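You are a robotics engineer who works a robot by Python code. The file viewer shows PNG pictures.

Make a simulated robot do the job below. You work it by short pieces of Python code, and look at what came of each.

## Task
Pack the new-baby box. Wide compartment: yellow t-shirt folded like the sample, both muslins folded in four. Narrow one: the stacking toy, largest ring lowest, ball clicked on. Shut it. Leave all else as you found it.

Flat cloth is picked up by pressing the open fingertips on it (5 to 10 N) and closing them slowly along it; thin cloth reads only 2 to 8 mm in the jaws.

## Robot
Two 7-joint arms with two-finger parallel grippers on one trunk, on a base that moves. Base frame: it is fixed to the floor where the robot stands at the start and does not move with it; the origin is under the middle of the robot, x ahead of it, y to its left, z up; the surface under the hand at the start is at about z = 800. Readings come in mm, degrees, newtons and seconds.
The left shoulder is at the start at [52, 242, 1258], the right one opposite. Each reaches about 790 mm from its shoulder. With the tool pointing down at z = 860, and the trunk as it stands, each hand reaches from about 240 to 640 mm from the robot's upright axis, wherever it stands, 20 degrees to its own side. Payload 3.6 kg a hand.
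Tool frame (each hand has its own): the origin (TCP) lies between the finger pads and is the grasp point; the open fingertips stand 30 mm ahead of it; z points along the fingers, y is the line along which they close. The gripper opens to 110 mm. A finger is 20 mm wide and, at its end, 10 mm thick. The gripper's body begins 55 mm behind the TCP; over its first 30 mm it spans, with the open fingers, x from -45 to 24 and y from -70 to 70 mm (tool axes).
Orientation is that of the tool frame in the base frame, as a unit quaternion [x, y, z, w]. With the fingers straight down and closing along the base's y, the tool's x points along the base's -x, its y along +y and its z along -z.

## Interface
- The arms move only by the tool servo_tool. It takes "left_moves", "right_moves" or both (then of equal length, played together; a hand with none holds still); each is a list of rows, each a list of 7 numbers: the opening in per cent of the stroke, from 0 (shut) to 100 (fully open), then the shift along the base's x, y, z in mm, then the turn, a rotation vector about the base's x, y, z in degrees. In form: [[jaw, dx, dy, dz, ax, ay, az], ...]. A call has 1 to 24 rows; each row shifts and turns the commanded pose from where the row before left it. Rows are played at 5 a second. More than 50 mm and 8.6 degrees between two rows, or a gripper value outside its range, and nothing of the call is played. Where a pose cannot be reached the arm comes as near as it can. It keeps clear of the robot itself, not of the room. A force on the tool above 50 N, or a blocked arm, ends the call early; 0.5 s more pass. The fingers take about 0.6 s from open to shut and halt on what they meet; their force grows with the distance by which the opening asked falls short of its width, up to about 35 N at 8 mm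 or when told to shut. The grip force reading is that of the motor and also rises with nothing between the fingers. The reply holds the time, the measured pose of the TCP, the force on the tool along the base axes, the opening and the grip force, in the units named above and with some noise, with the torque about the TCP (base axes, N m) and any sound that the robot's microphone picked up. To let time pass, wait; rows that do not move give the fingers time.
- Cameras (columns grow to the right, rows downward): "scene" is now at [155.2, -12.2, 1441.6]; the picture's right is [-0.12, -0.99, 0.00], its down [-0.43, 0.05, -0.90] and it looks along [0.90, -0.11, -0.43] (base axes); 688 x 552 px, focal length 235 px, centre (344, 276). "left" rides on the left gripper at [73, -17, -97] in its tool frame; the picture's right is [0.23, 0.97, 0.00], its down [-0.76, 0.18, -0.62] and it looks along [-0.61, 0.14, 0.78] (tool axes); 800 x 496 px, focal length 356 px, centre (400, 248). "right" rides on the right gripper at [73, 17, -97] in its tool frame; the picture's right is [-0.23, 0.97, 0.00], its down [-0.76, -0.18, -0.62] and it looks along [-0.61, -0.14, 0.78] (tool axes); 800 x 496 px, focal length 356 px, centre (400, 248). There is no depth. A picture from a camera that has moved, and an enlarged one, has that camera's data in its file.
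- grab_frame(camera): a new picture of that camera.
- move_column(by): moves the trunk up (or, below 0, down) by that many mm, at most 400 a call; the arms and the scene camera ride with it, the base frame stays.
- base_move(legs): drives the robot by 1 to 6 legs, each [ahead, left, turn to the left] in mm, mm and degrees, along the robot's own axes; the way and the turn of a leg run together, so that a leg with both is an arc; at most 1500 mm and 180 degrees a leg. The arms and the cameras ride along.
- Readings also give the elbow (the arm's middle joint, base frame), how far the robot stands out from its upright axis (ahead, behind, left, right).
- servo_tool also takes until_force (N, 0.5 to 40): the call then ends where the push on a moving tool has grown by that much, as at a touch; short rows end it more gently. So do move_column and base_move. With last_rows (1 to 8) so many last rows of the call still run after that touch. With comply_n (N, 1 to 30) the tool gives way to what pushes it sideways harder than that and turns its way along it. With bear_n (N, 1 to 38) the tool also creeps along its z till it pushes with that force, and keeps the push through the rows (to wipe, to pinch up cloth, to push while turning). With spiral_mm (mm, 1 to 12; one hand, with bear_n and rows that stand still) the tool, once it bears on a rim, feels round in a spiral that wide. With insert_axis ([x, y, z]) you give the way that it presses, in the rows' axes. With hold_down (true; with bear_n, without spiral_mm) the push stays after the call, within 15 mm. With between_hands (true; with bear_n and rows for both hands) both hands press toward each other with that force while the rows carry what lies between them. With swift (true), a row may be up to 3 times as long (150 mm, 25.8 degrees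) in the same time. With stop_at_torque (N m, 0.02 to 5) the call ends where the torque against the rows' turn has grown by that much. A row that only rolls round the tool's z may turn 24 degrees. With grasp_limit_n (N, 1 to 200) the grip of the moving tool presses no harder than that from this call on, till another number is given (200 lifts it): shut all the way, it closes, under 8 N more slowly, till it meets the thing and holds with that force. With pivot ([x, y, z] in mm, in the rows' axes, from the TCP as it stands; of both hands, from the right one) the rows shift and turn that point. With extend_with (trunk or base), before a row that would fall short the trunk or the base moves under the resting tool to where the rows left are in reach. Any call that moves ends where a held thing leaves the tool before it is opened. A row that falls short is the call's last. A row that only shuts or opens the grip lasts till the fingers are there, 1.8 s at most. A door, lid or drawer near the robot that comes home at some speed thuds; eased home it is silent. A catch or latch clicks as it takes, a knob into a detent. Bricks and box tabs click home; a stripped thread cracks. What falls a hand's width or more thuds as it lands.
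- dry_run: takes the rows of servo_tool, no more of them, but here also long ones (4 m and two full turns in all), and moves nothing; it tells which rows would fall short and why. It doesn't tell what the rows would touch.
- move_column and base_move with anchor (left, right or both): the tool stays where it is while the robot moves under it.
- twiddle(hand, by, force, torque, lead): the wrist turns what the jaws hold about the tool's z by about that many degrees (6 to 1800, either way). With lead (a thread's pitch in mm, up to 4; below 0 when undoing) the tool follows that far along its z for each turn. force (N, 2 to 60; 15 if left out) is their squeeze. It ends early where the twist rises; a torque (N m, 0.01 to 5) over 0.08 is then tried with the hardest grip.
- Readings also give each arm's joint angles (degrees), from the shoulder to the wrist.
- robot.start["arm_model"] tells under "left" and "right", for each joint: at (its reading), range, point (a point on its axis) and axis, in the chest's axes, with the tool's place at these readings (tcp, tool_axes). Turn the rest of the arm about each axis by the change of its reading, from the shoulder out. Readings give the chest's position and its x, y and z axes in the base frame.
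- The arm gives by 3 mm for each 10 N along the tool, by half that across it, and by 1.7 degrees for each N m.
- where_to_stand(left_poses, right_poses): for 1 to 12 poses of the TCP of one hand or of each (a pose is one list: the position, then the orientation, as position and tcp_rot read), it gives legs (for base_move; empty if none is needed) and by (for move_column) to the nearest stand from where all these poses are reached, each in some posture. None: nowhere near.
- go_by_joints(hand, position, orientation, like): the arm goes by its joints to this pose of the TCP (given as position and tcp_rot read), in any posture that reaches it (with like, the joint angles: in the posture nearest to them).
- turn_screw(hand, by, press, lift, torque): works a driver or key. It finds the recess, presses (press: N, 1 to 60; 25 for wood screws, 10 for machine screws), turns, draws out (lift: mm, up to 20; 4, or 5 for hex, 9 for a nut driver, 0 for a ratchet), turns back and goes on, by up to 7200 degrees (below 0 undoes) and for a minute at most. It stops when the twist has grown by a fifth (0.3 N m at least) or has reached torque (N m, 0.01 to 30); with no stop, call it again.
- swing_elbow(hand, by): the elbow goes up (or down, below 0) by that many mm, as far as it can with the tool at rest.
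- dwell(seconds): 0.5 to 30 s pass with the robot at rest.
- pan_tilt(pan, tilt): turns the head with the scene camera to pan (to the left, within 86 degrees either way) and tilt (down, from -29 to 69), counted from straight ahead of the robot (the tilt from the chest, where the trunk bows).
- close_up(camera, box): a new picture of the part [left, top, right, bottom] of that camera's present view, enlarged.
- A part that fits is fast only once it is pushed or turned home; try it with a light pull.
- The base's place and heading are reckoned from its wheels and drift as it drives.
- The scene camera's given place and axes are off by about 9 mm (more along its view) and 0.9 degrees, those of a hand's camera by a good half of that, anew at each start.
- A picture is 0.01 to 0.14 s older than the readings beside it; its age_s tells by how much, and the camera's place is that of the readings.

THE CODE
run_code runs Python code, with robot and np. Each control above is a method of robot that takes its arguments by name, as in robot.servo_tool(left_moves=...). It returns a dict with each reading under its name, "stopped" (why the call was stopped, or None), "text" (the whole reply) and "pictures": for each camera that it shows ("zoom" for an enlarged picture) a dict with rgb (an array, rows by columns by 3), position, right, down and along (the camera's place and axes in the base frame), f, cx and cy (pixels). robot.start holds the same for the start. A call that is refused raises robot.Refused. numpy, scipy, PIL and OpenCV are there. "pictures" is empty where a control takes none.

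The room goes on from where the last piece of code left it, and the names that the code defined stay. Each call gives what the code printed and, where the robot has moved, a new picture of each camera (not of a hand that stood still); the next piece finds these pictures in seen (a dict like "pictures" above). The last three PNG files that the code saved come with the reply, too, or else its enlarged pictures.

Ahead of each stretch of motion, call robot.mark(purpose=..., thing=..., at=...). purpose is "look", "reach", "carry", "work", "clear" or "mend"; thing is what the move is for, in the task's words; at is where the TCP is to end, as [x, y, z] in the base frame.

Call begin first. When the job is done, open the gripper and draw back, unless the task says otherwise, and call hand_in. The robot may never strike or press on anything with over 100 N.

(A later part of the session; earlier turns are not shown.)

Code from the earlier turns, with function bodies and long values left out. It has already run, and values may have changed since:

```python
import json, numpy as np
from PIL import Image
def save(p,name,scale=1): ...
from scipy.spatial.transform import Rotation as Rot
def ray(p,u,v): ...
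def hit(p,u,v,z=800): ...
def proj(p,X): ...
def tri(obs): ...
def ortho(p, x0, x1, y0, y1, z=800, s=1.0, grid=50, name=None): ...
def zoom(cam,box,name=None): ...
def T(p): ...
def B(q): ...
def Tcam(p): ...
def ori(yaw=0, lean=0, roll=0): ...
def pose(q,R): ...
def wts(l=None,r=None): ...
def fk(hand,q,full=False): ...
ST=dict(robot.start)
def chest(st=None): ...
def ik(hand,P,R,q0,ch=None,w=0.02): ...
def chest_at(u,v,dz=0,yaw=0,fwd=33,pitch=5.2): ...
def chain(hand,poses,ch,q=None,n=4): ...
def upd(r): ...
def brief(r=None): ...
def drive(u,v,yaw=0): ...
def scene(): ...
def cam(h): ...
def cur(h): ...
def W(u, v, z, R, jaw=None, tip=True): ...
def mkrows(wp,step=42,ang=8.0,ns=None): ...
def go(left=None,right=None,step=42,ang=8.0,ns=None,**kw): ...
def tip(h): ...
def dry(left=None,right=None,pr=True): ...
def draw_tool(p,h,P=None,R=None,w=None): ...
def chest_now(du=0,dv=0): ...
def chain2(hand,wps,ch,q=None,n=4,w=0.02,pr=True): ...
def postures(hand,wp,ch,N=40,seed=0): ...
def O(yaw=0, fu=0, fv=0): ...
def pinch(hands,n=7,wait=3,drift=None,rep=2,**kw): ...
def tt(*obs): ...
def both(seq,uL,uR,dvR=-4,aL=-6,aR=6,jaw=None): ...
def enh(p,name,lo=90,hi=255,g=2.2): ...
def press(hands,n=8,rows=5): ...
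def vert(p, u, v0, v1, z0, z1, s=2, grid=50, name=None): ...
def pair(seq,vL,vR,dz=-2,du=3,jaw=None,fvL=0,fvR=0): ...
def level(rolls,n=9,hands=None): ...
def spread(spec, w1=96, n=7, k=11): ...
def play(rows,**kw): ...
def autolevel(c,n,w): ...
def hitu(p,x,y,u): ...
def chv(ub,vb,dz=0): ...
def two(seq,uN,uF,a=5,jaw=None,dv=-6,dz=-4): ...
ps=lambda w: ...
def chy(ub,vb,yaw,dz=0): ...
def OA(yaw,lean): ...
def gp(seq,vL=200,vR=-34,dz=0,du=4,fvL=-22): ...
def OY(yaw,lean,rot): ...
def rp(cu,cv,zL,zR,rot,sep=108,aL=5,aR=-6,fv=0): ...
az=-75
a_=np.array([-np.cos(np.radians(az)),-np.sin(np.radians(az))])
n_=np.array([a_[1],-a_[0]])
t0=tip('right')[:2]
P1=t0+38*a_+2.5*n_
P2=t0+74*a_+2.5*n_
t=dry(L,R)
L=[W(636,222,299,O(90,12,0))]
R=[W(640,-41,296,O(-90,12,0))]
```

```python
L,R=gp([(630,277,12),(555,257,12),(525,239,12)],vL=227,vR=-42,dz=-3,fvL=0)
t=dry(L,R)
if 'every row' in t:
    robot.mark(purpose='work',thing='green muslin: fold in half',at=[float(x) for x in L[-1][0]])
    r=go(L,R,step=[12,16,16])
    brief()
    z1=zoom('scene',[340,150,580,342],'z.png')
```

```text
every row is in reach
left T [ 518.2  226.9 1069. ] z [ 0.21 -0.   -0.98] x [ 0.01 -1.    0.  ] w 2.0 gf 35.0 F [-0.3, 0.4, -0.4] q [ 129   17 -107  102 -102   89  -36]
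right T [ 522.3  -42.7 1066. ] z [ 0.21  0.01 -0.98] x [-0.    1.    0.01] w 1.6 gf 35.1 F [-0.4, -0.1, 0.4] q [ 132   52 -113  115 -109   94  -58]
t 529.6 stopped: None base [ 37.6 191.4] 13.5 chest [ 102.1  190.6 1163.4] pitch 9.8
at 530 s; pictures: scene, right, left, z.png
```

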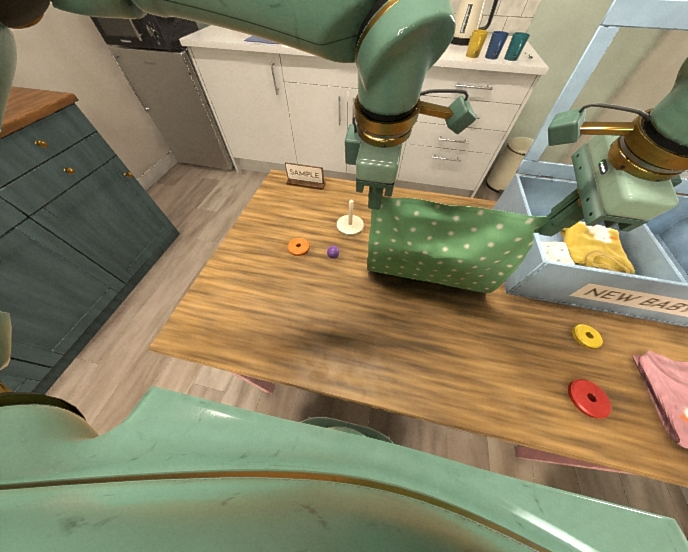

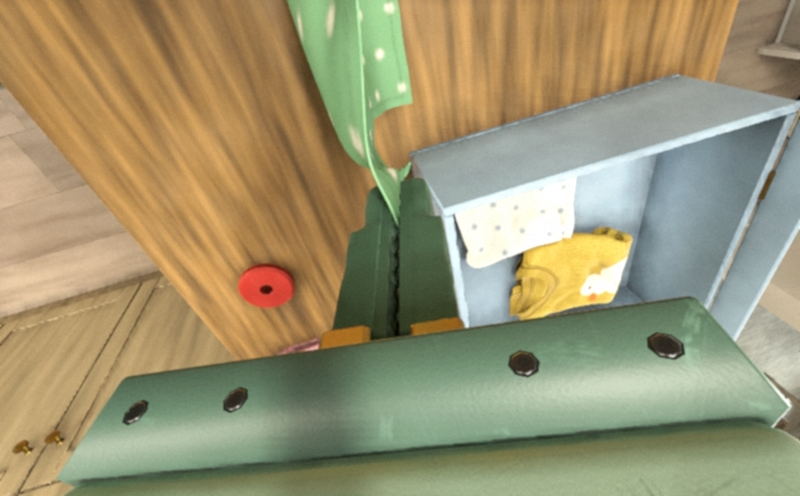

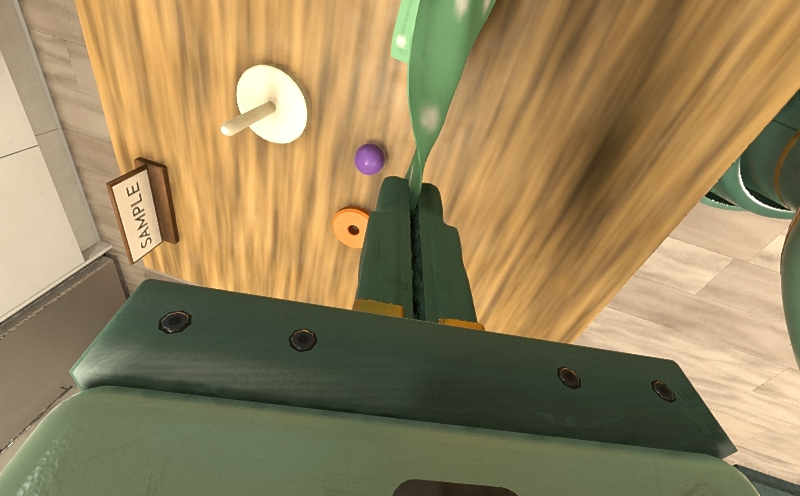

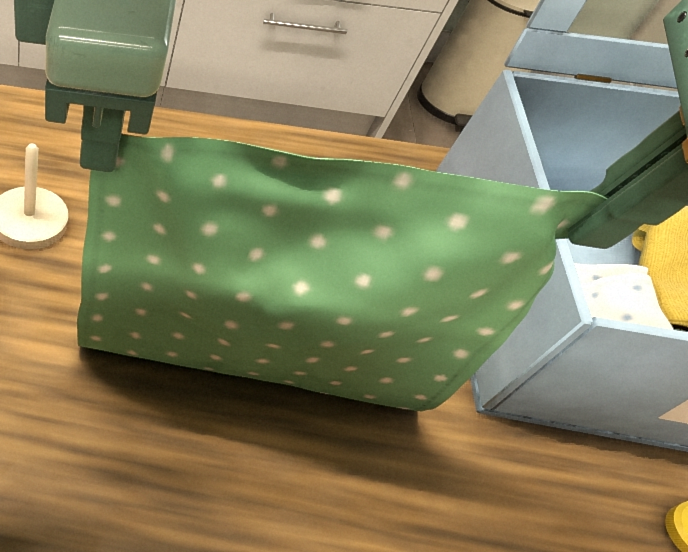

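```python
L,R=gp([(474,186,10),(432,136,4),(416,108,0)],vL=229,vR=-44,dz=-3,fvL=0)
t=dry(L,R)
if 'every row' in t:
    r=go(L,R,step=22)
    brief();print(tip('left'),tip('right'))
    pl=cam('left');pr=cam('right');p=scene()
    a=ortho(Tcam(pl),380,640,130,290,z=802,s=2.5,grid=20);b=ortho(Tcam(pr),380,640,-100,60,z=798,s=2.5,grid=20);c_=ortho(Tcam(p),380,640,-100,290,z=802,s=2.5,grid=20)
    Image.fromarray(np.hstack([a,b,c_])).save('h.png')
```

```text
every row is in reach
left T [415.8 228.7 937.6] z [ 0. -0. -1.] x [-0. -1.  0.] w 2.0 gf 35.0 F [-0.4, 0.1, -0.8] q [ 115   17 -111  118 -108   81  -17]
right T [420.1 -43.2 934.8] z [ 0.   -0.01 -1.  ] x [-0.    1.   -0.01] w 1.6 gf 35.1 F [0.2, -0.7, 0.3] q [ 118   57 -119  132 -117   88  -43]
t 532.6 stopped: None base [ 37.6 191.4] 13.5 chest [ 101.9  190.6 1163.5] pitch 9.8
[415.8 228.7 107.6] [420.3 -43.4 104.8]
at 533 s; pictures: scene, right, left, h.png
```

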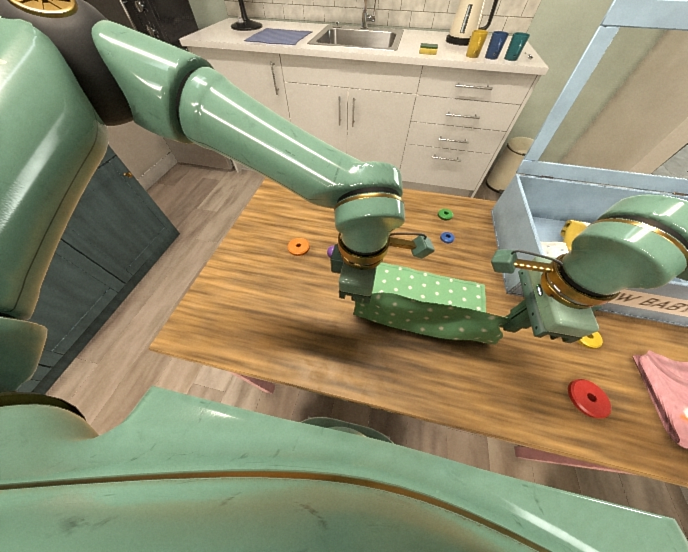

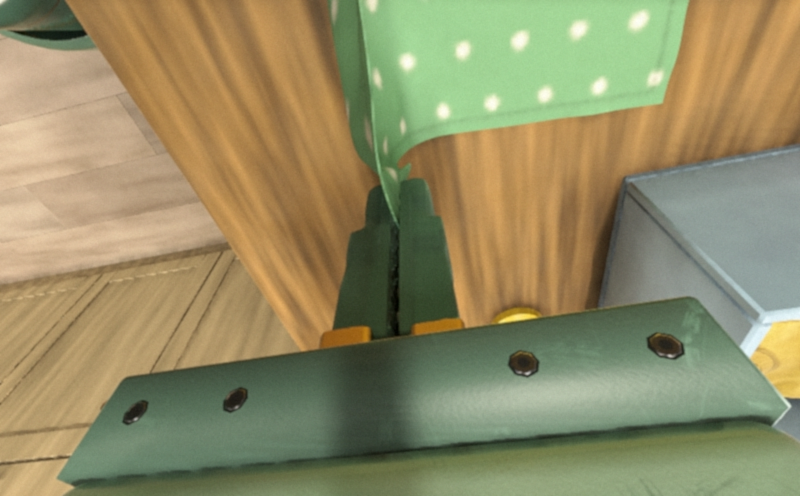

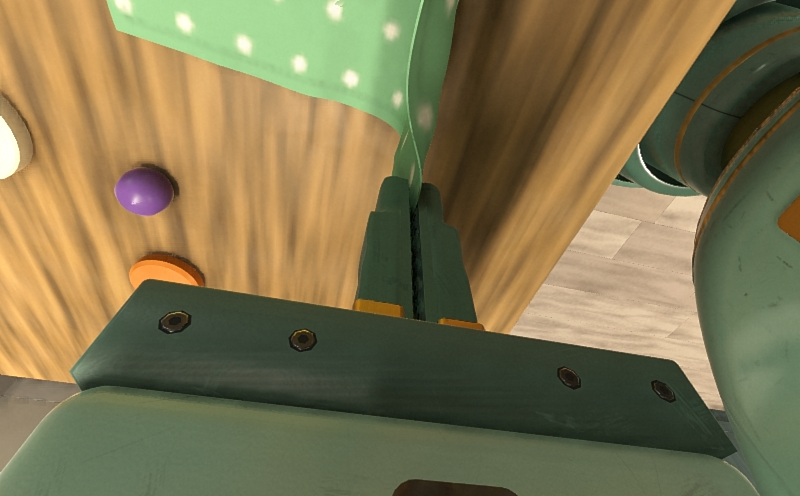

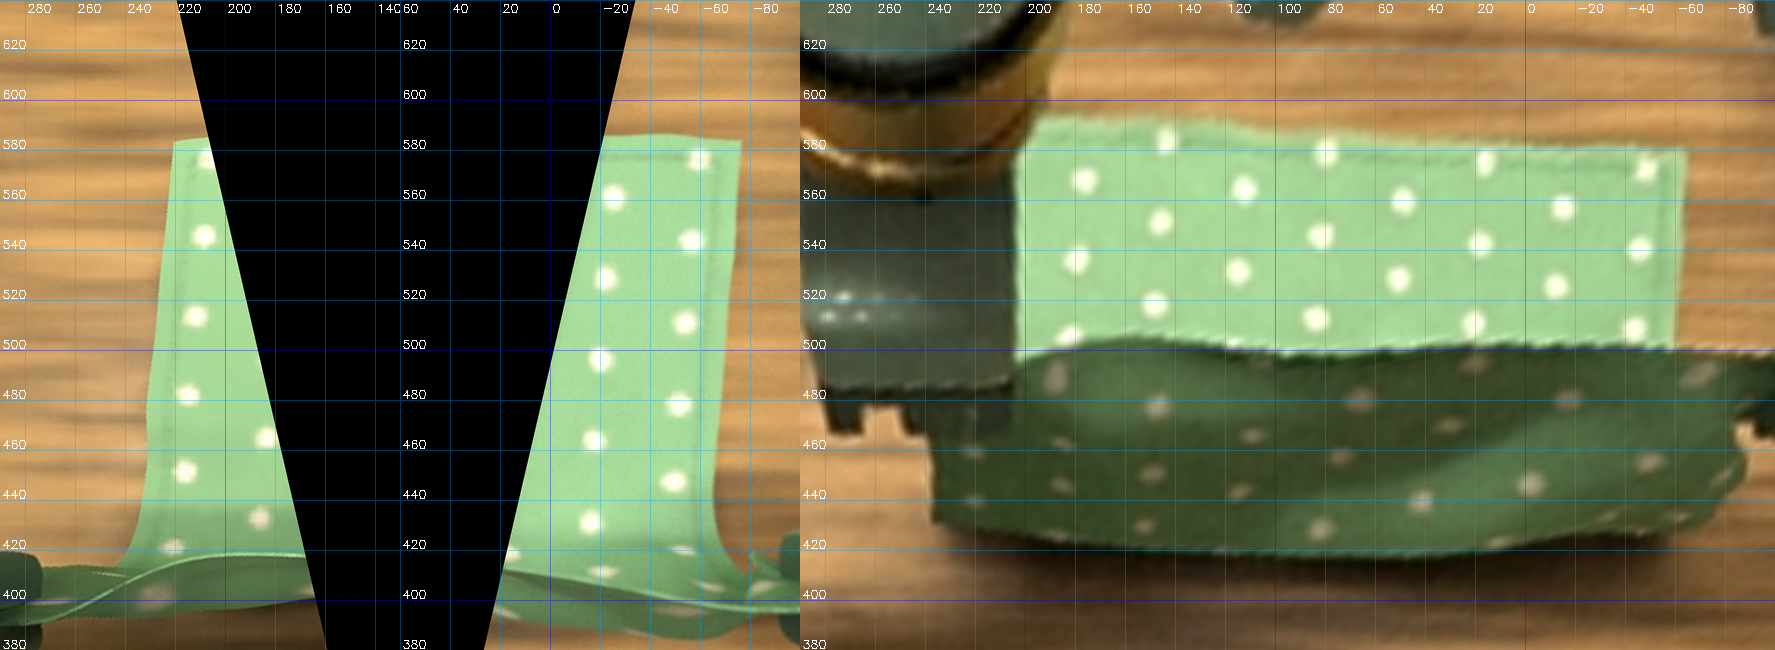

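```python
def OZ(yaw,fu,rot,fv=0): return Rot.from_euler('z',rot,degrees=True)*O(yaw,fu,fv)
L=[W(442,225,92,OZ(90,-7,-1)),W(482,219,56,OZ(90,-17,-2)),W(513,214,26,OZ(90,-24,-3)),W(531,212,11,OZ(90,-25,-3))]
R=[W(445,-50,89,OZ(-90,-7,-1)),W(484,-56,52,OZ(-90,-17,-2)),W(514,-61,22,OZ(-90,-24,-3)),W(532,-63,7,OZ(-90,-25,-3))]
t=dry(L,R)
if 'every row' in t:
    r=go(L,R,step=[16,18,16,10])
    brief();print(tip('left'),tip('right'))
    pl=cam('left');pr=cam('right');p=scene()
    ortho(Tcam(p),400,640,-100,290,z=802,s=2.5,grid=20,name='o.png')
    zoom('scene',[340,240,510,376],'z.png')
```

```text
every row is in reach
left T [543.6 211.3 838.2] z [-0.42  0.02 -0.91] x [-0.06 -1.   -0.  ] w 2.0 gf 34.9 F [-0.7, 0.1, -0.6] q [  95   -3 -118   49  -88  101  -80]
right T [544.8 -63.7 834.5] z [-0.43  0.03 -0.9 ] x [0.06 1.   0.  ] w 1.6 gf 35.2 F [0.6, -0.6, -0.6] q [ 100   32 -122   70  -92   97  -86]
t 536.1 stopped: None base [ 37.6 191.4] 13.5 chest [ 102.5  190.9 1161.5] pitch 9.9
[531. 212.  11.] [532.1 -62.9   7.4]
at 536 s; pictures: scene, right, left, o.png, z.png
```

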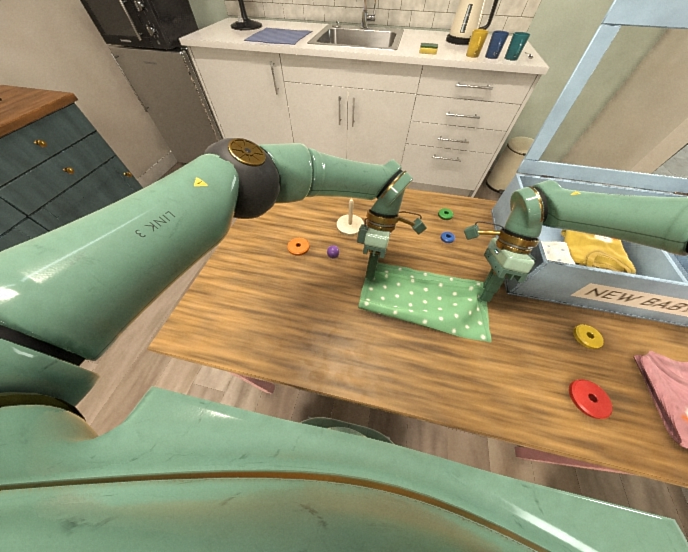

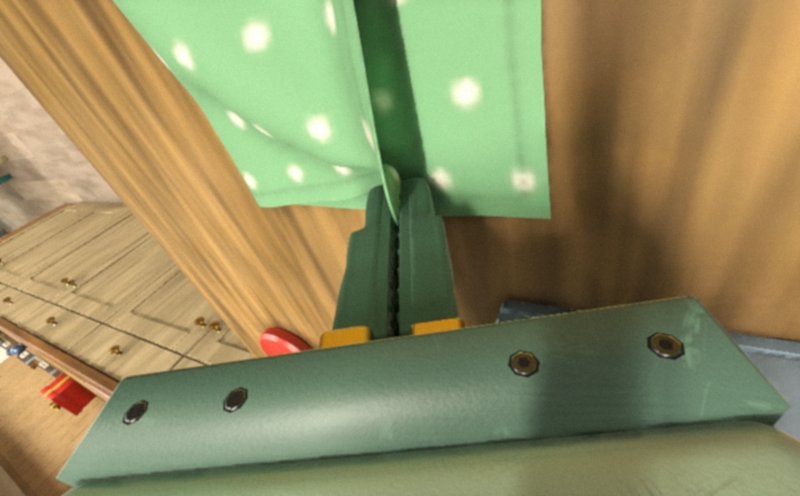

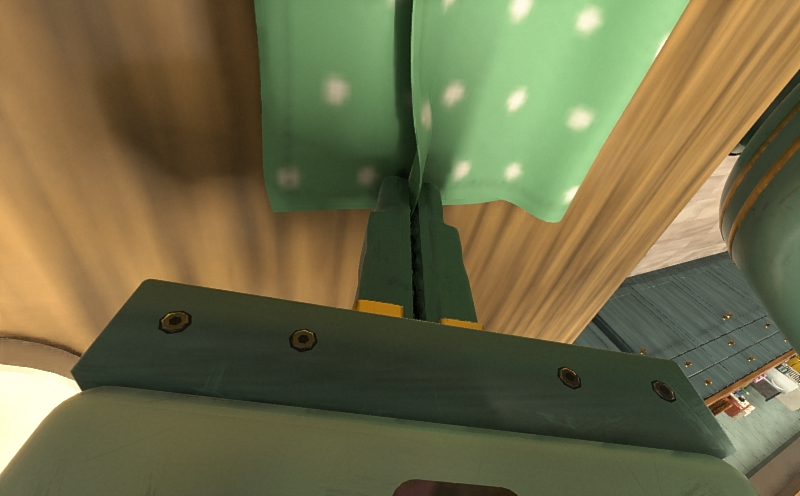

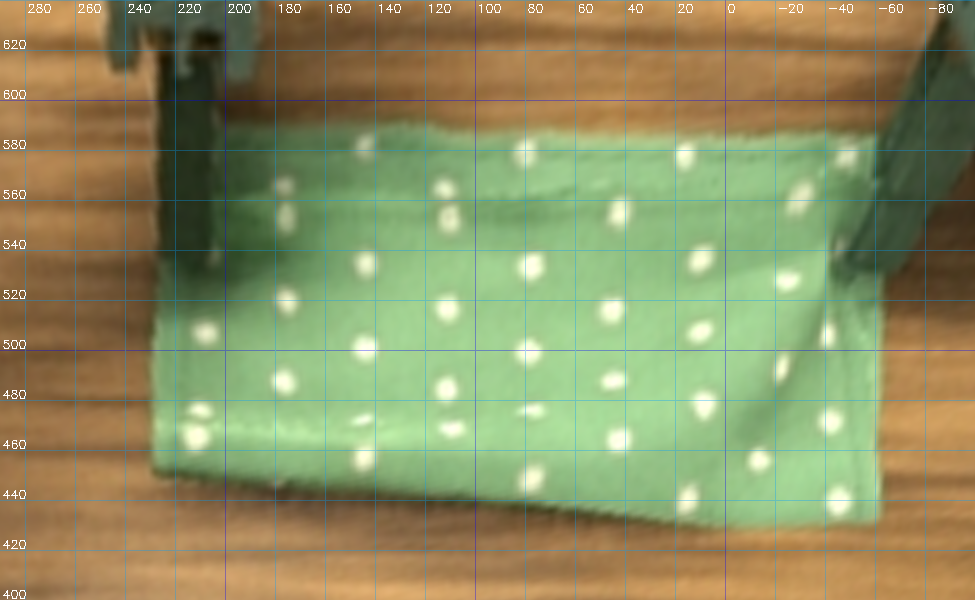

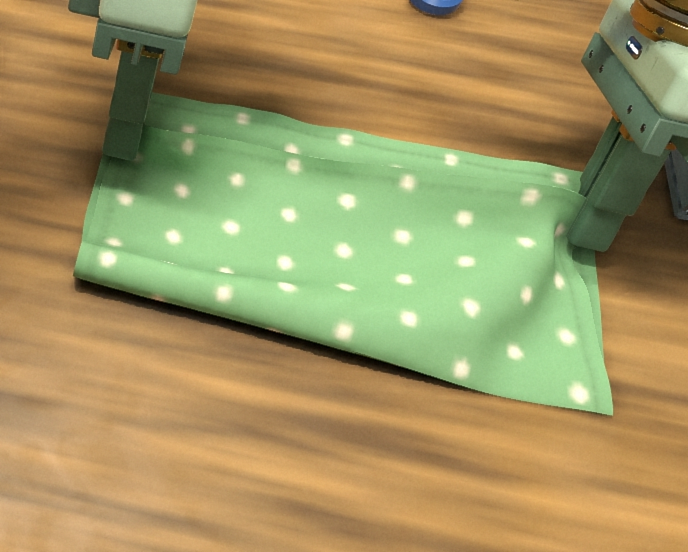

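```python
L=[W(536,212,11,OZ(90,-25,-3)),W(538,212,16,OZ(90,-25,-3),16),W(548,213,38,OZ(90,-22,-3),26),W(470,215,85,O(45,-2,0),36)]
R=[W(536,-63,7,OZ(-90,-25,-3)),W(538,-63,12,OZ(-90,-25,-3),16),W(548,-62,36,OZ(-90,-22,-3),26),W(545,-25,85,O(-130,-8),36)]
t=dry(L,R)
if 'every row' in t:
    robot.mark(purpose='reach',thing='green muslin: middle of the half-folded strip',at=[float(x) for x in B([460,85,834])])
    r=go(L,R,step=[5,4,10,28],ns=[1,2,2,0])
    p=scene()
    ortho(Tcam(p),400,640,-100,290,z=802,s=2.5,grid=20,name='o.png')
    zoom('scene',[340,240,510,376],'z.png')
```

```text
every row is in reach
at 539 s; pictures: scene, right, left, o.png, z.png
```

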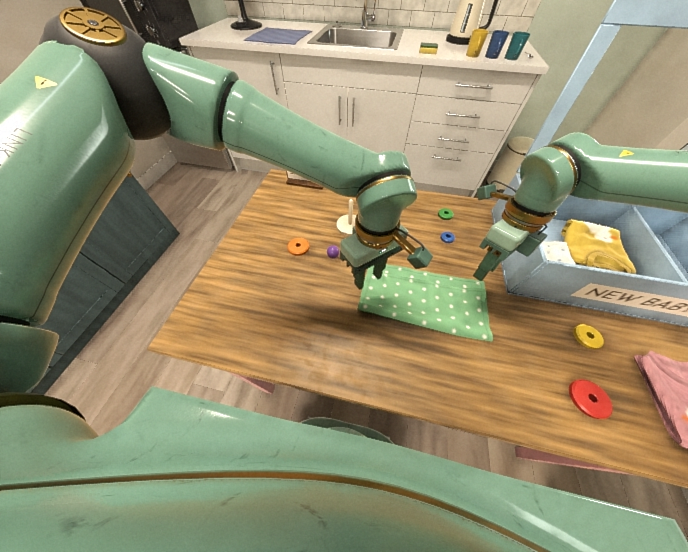

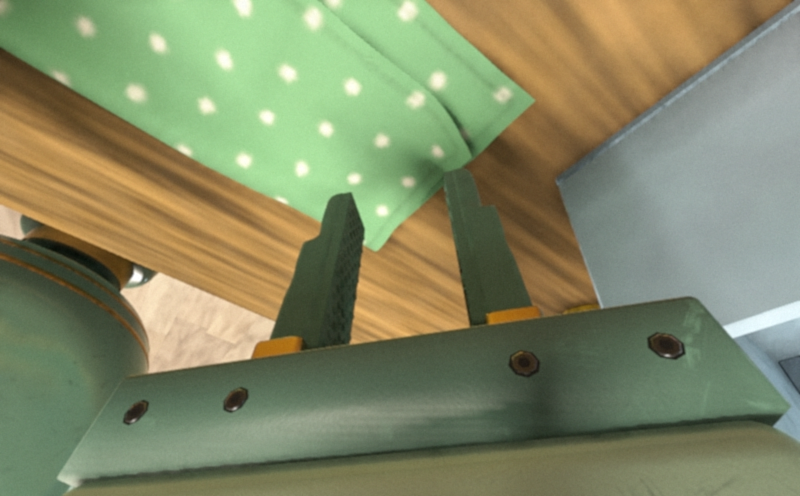

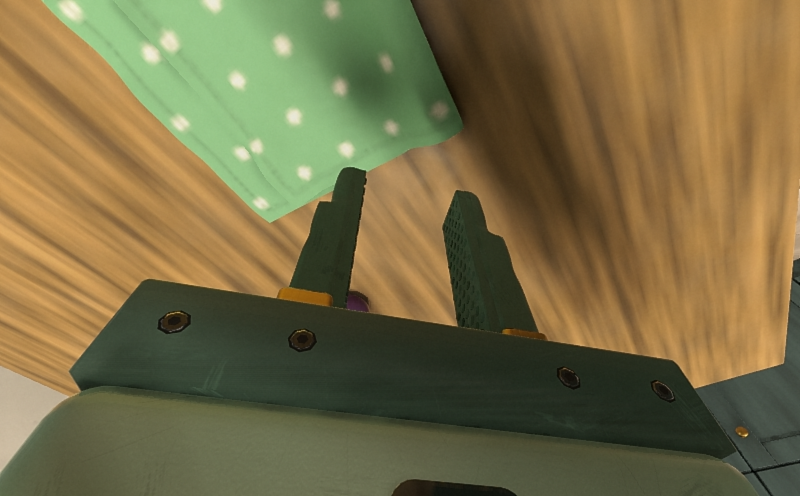

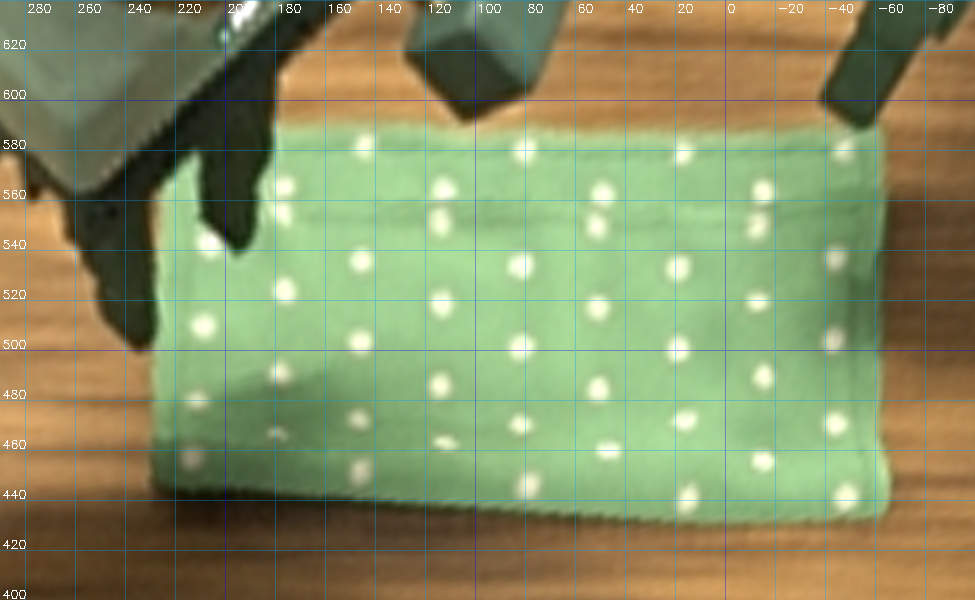

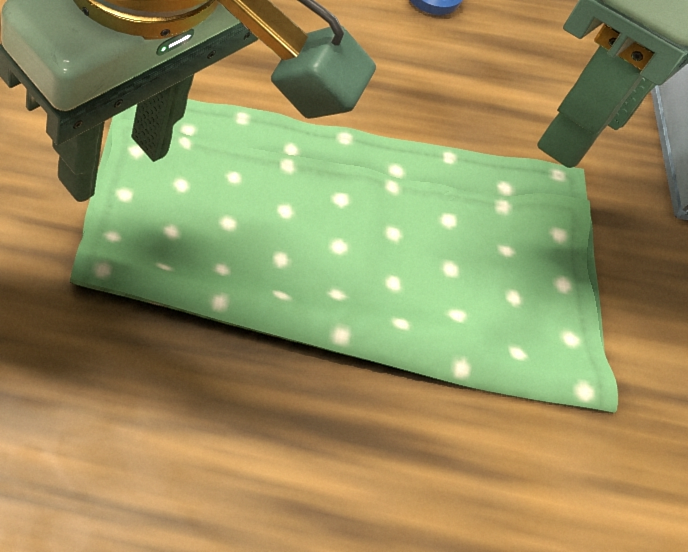

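```python
rot=-1.5
L=[W(440,165,62,OY(0,5,rot),36),W(447,81,26,OY(0,5,rot),36)]
R=[W(577,10,58,OY(180,-5,rot),36),W(577,71,22,OY(180,-5,rot),36)]
t=dry(L,R)
if 'every row' in t:
    r=go(L,R,step=30)
    brief()
    pl=cam('left');pr=cam('right')
    a=ortho(Tcam(pl),400,620,-90,250,z=803,s=2.4,grid=20);b=ortho(Tcam(pr),400,620,-90,250,z=799,s=2.4,grid=20)
    Image.fromarray(np.hstack([a,b])).save('h.png')
```

```text
every row is in reach
left T [443.9  81.6 856.2] z [ 0.09  0.01 -1.  ] x [-1.    0.02 -0.09] w 36.3 gf 0.1 F [-0.7, 0.2, -0.9] q [ 106  -13 -118   85 -107   74 -105]
right T [578.8  71.5 851.9] z [-0.09  0.   -1.  ] x [ 1.   -0.02 -0.09] w 35.9 gf 0.1 F [0.0, -1.1, -0.1] q [  99   21 -112   78 -106   84   32]
t 542.1 stopped: None base [ 37.6 191.4] 13.5 chest [ 101.9  190.7 1162.9] pitch 9.8
at 542 s; pictures: scene, right, left, h.png
```

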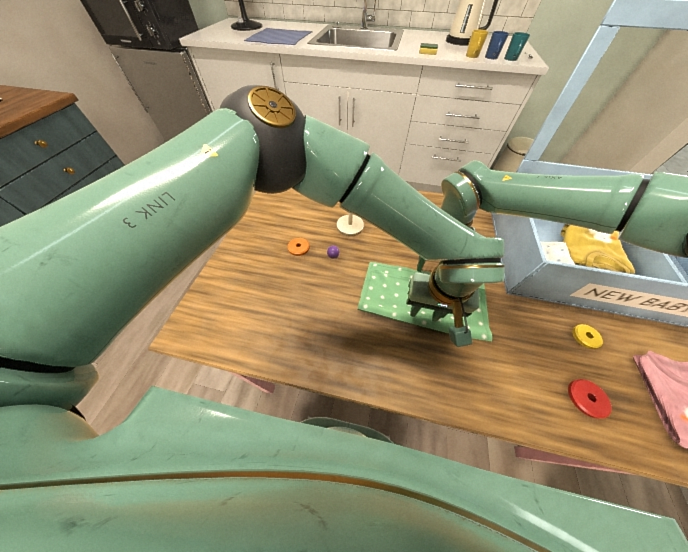

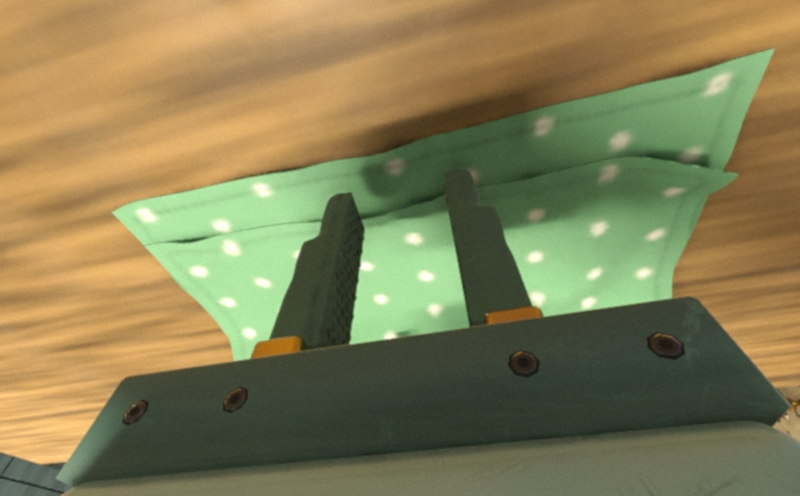

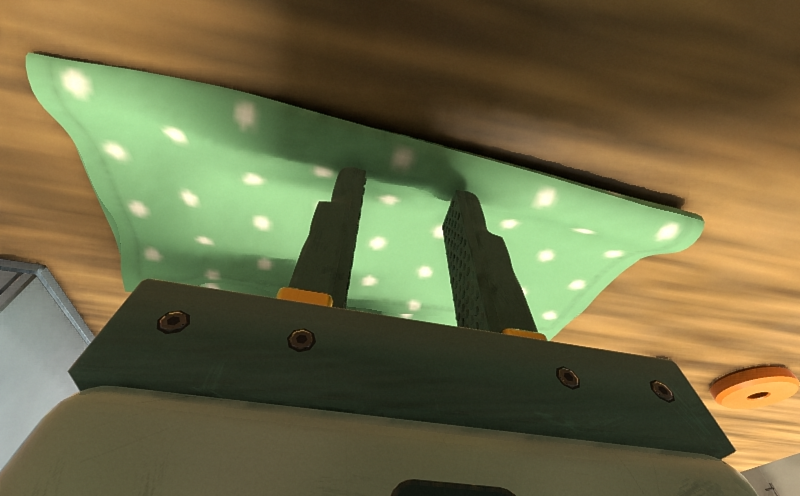

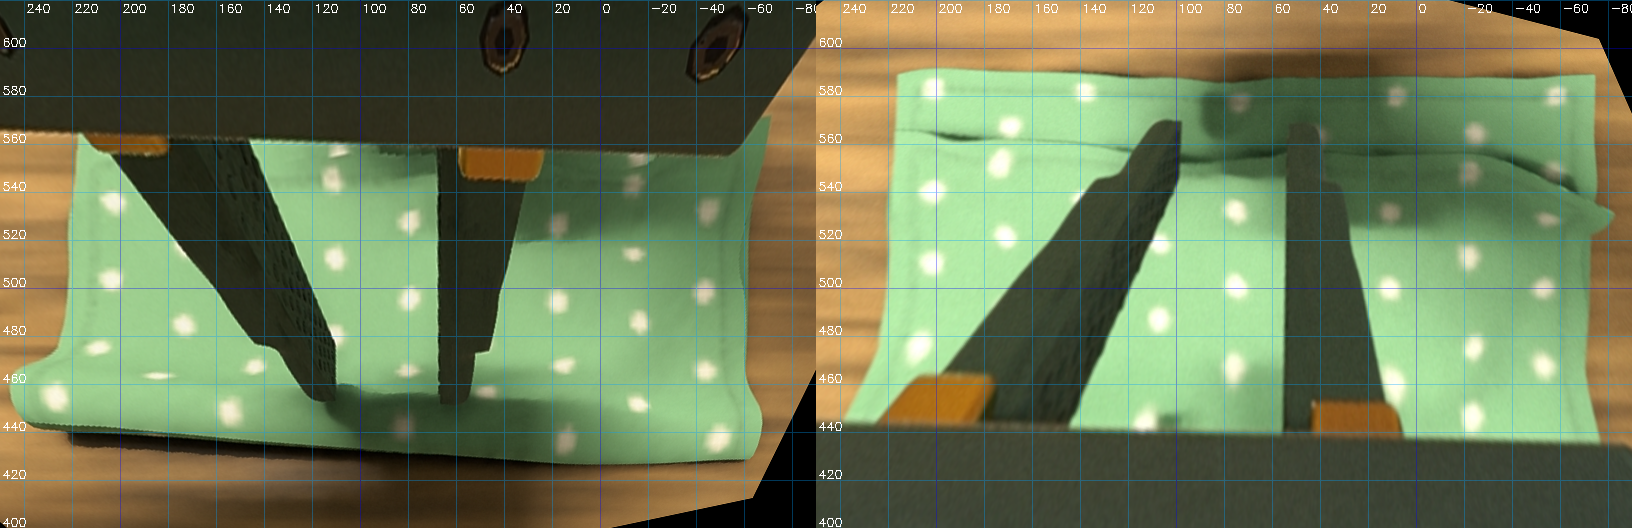

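```python
L=[W(447,80.5,6,OY(0,5,rot),36)];R=[W(573.5,71,1.5,OY(180,-5,-0.5),36)]
r=go(L,R,step=10)
c=press(['left','right'],9,rows=6)
```

```text
left F tool [-0.8  1.  -9.6] centre of pressure x,y (mm) 12.5 -0.2 tip [447.8  79.7   2.8]
right F tool [ 0.1  0.6 -8. ] centre of pressure x,y (mm) 18.7 9.5 tip [572.8  71.1  -1.1]
at 544 s; pictures: scene, right, left
```

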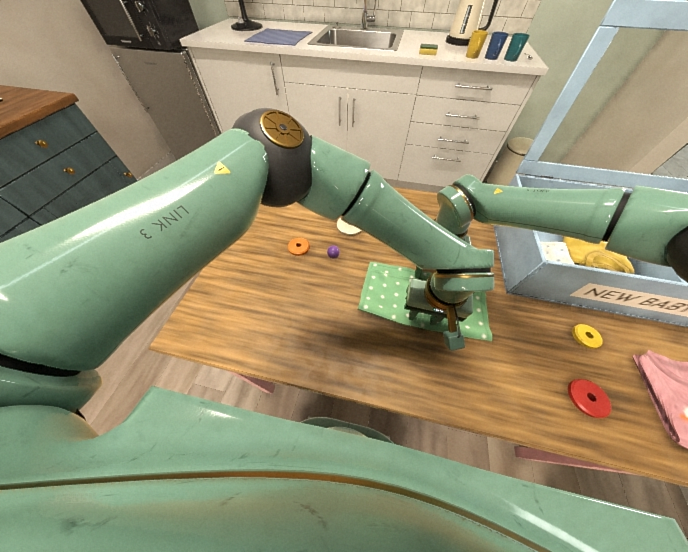

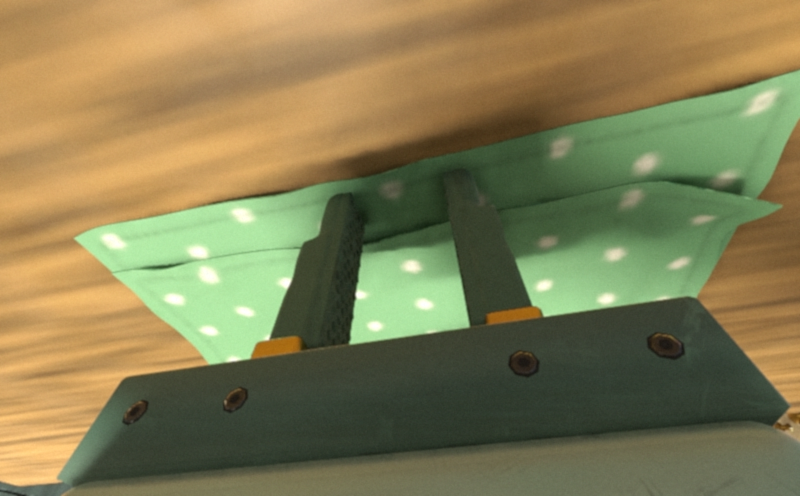

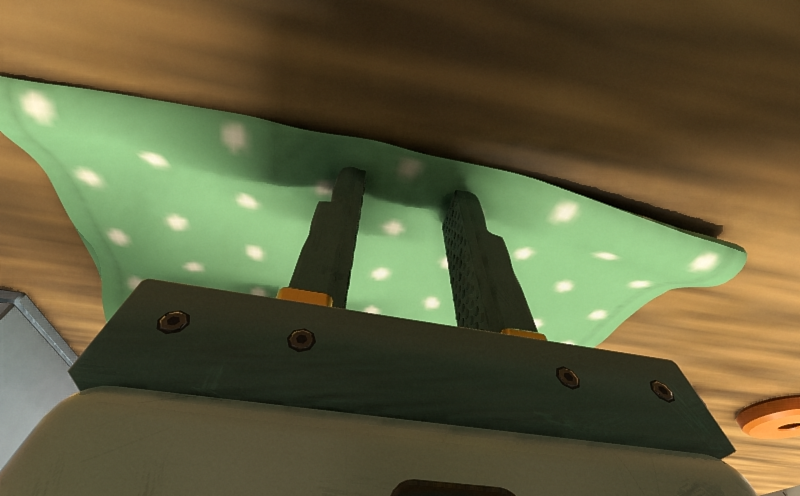

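```python
robot.mark(purpose='work',thing='green muslin: pinch for the second fold',at=[float(x) for x in cur('left')[0]])
level({'right':-0.25},n=10,hands=['left','right'])
r=pinch(['left','right'],n=10,wait=1)
if r['stopped'] and ST['left_gripper_width']>6: r=pinch(['left','right'],n=10,wait=4)
brief();print(tip('left'),tip('right'))
zoom('right',[290,110,520,253],'zr.png')
```

```text
left T [444.9  79.7 832.7] z [ 0.09 -0.   -1.  ] x [-1.    0.03 -0.09] w 2.0 gf 23.1 F [-0.2, 0.1, 9.6] q [ 103  -14 -120   83 -108   72 -104]
right T [575.5  71.6 828.7] z [-0.08 -0.   -1.  ] x [ 1.   -0.01 -0.08] w 2.0 gf 35.1 F [0.4, 0.4, 11.5] q [  97   20 -113   77 -107   82   32]
t 550.6 stopped: None base [ 37.6 191.4] 13.5 chest [ 100.5  191.2 1163.2] pitch 9.7
[447.6  79.6   2.8] [573.   71.5  -1.2]
at 551 s; pictures: scene, right, left, zr.png
```

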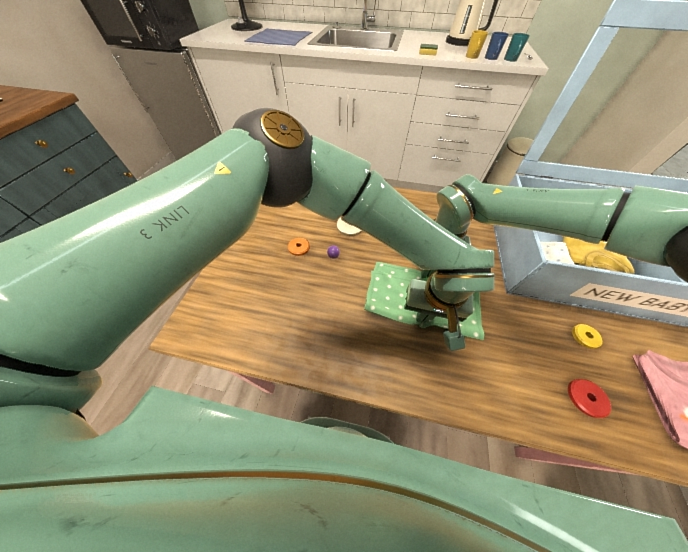

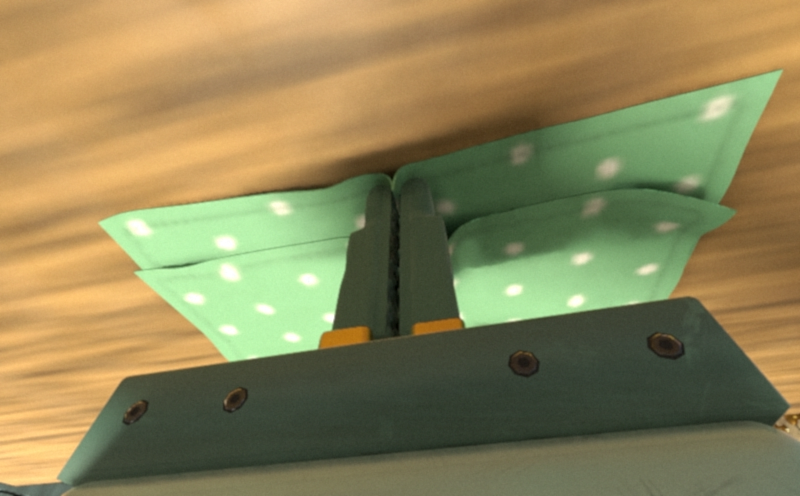

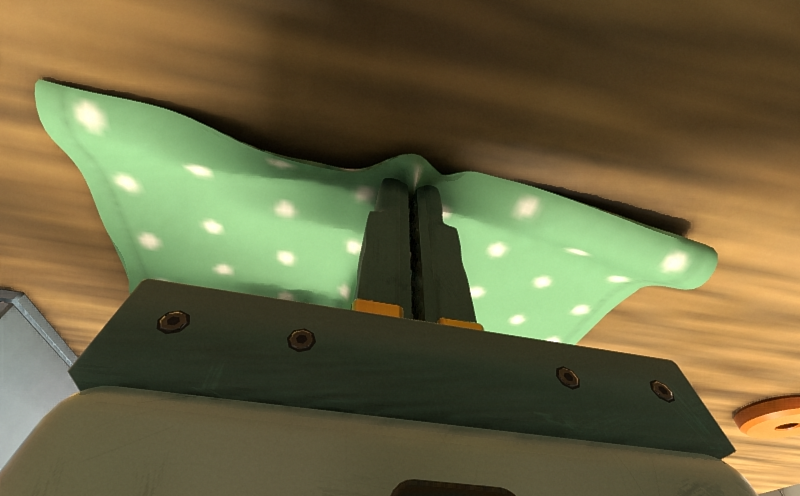

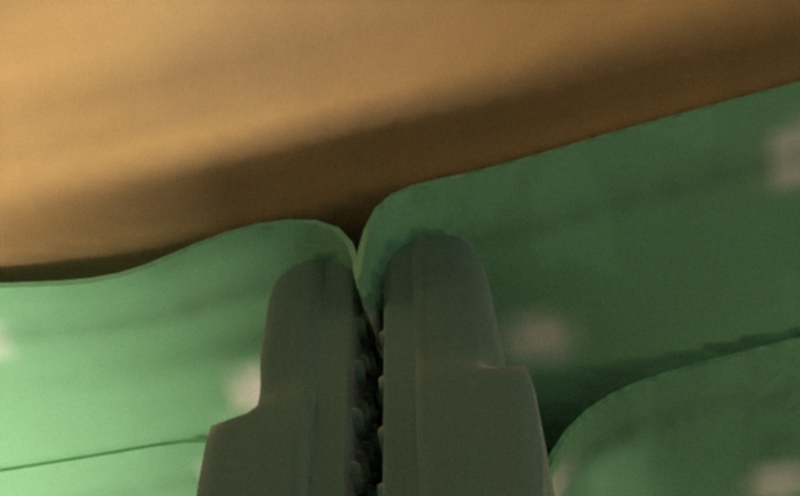

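```python
L=[W(447,80,25,OY(0,5,rot)),W(447,80,75,OY(0,5,rot))];R=[W(574,71.5,21,OY(180,-5,-0.5)),W(576,72,71,OY(180,-5,-0.5))]
robot.mark(purpose='work',thing='green muslin: fold in four',at=[float(x) for x in W(480,128,200,O(0,5))[0]])
r=go(L,R,step=[9,16])
brief()
```

```text
left T [444.4  81.3 900.2] z [ 0.08 -0.   -1.  ] x [-1.    0.03 -0.08] w 2.0 gf 23.6 F [-0.3, 0.6, -1.2] q [ 111  -11 -114   88 -104   77 -107]
right T [578.6  70.6 896.5] z [-0.09 -0.   -1.  ] x [ 1.   -0.02 -0.09] w 2.0 gf 35.3 F [0.2, -0.4, -0.6] q [ 104   22 -111   81 -104   89   31]
t 552.5 stopped: None base [ 37.6 191.4] 13.5 chest [ 102.1  190.9 1162.8] pitch 9.8
at 553 s; pictures: scene, right, left
```

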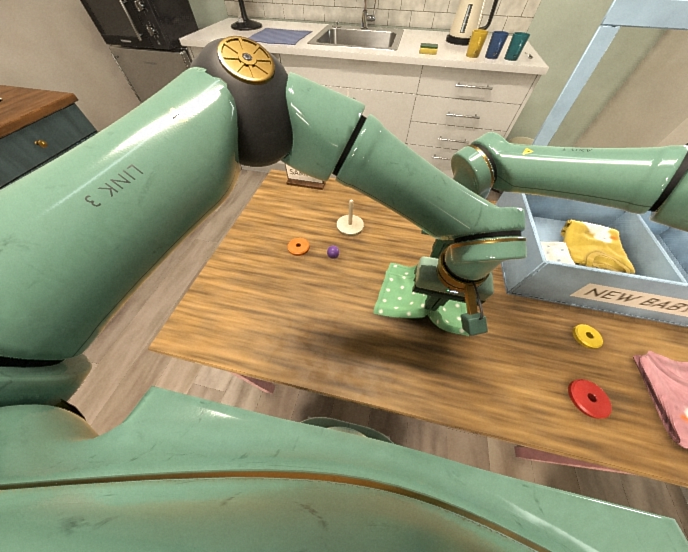

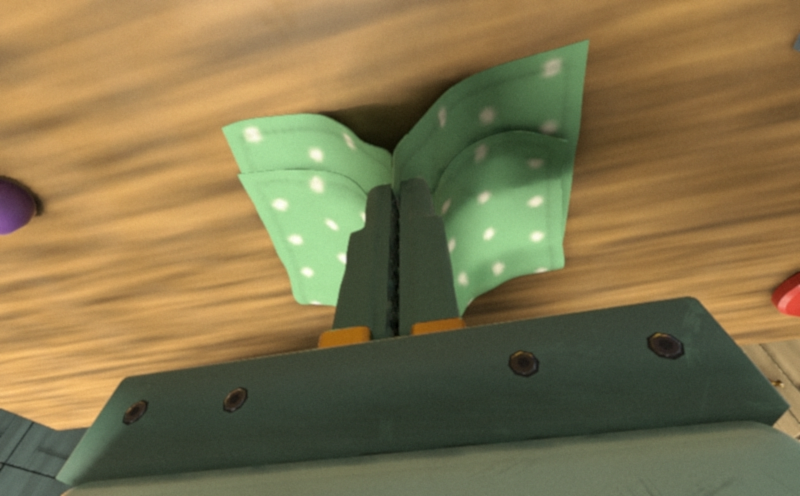

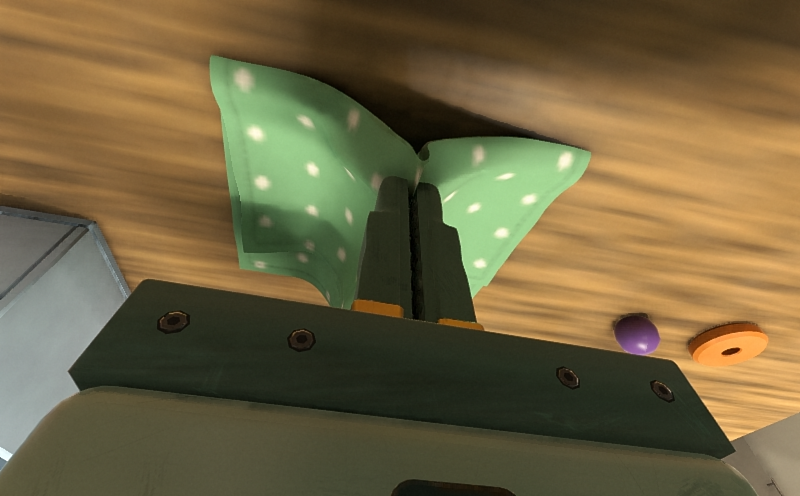

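```python
L=[W(447,82,150,OY(0,5,rot)),W(480,122,200,O(0,5))];R=[W(576,74,146,OY(180,-5,-0.5)),W(609,115,196,O(180,-5))]
t=dry(L,R)
if 'every row' in t:
    r=go(L,R,step=[18,20])
    robot.mark(purpose='carry',thing='green muslin folded in four',at=[float(x) for x in B([622,-280,878])])
    r=drive(168,38,0);print(r['stopped'])
    brief();print(tip('left'),tip('right'))
    pl=cam('left');pr=cam('right');p=scene()
    a=ortho(Tcam(pl),520,920,-400,0,z=923,s=1.5,grid=20);b=ortho(Tcam(pr),520,920,-400,0,z=920,s=1.5,grid=20);c_=ortho(Tcam(p),520,920,-400,0,z=923,s=1.5,grid=20)
    Image.fromarray(np.hstack([a,b,c_])).save('h.png')
    a=ortho(Tcam(pl),520,920,-400,0,z=815,s=1.5,grid=20);b=ortho(Tcam(pr),520,920,-400,0,z=811,s=1.5,grid=20);c_=ortho(Tcam(p),520,920,-400,0,z=815,s=1.5,grid=20)
    Image.fromarray(np.hstack([a,b,c_])).save('h2.png')
```

```text
every row is in reach
None
left T [ 607.4  -39.9 1030. ] z [ 0.09  0.   -1.  ] x [-1.    0.   -0.09] w 2.0 gf 23.8 F [-0.6, 0.2, -1.0] q [ 125   -2 -107   90  -94   88 -120]
right T [ 741.4  -47.2 1025.6] z [-0.09  0.01 -1.  ] x [ 1.   -0.01 -0.09] w 2.0 gf 35.3 F [0.3, -0.6, -0.4] q [ 116   12 -109   66  -98  104   17]
t 557.7 stopped: None base [170.8  29.5] 12.8 chest [ 232.    33.1 1163. ] pitch 9.8
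[610.  -39.8 200.1] [738.7 -47.  195.7]
at 558 s; pictures: scene, right, left, h.png, h2.png
```

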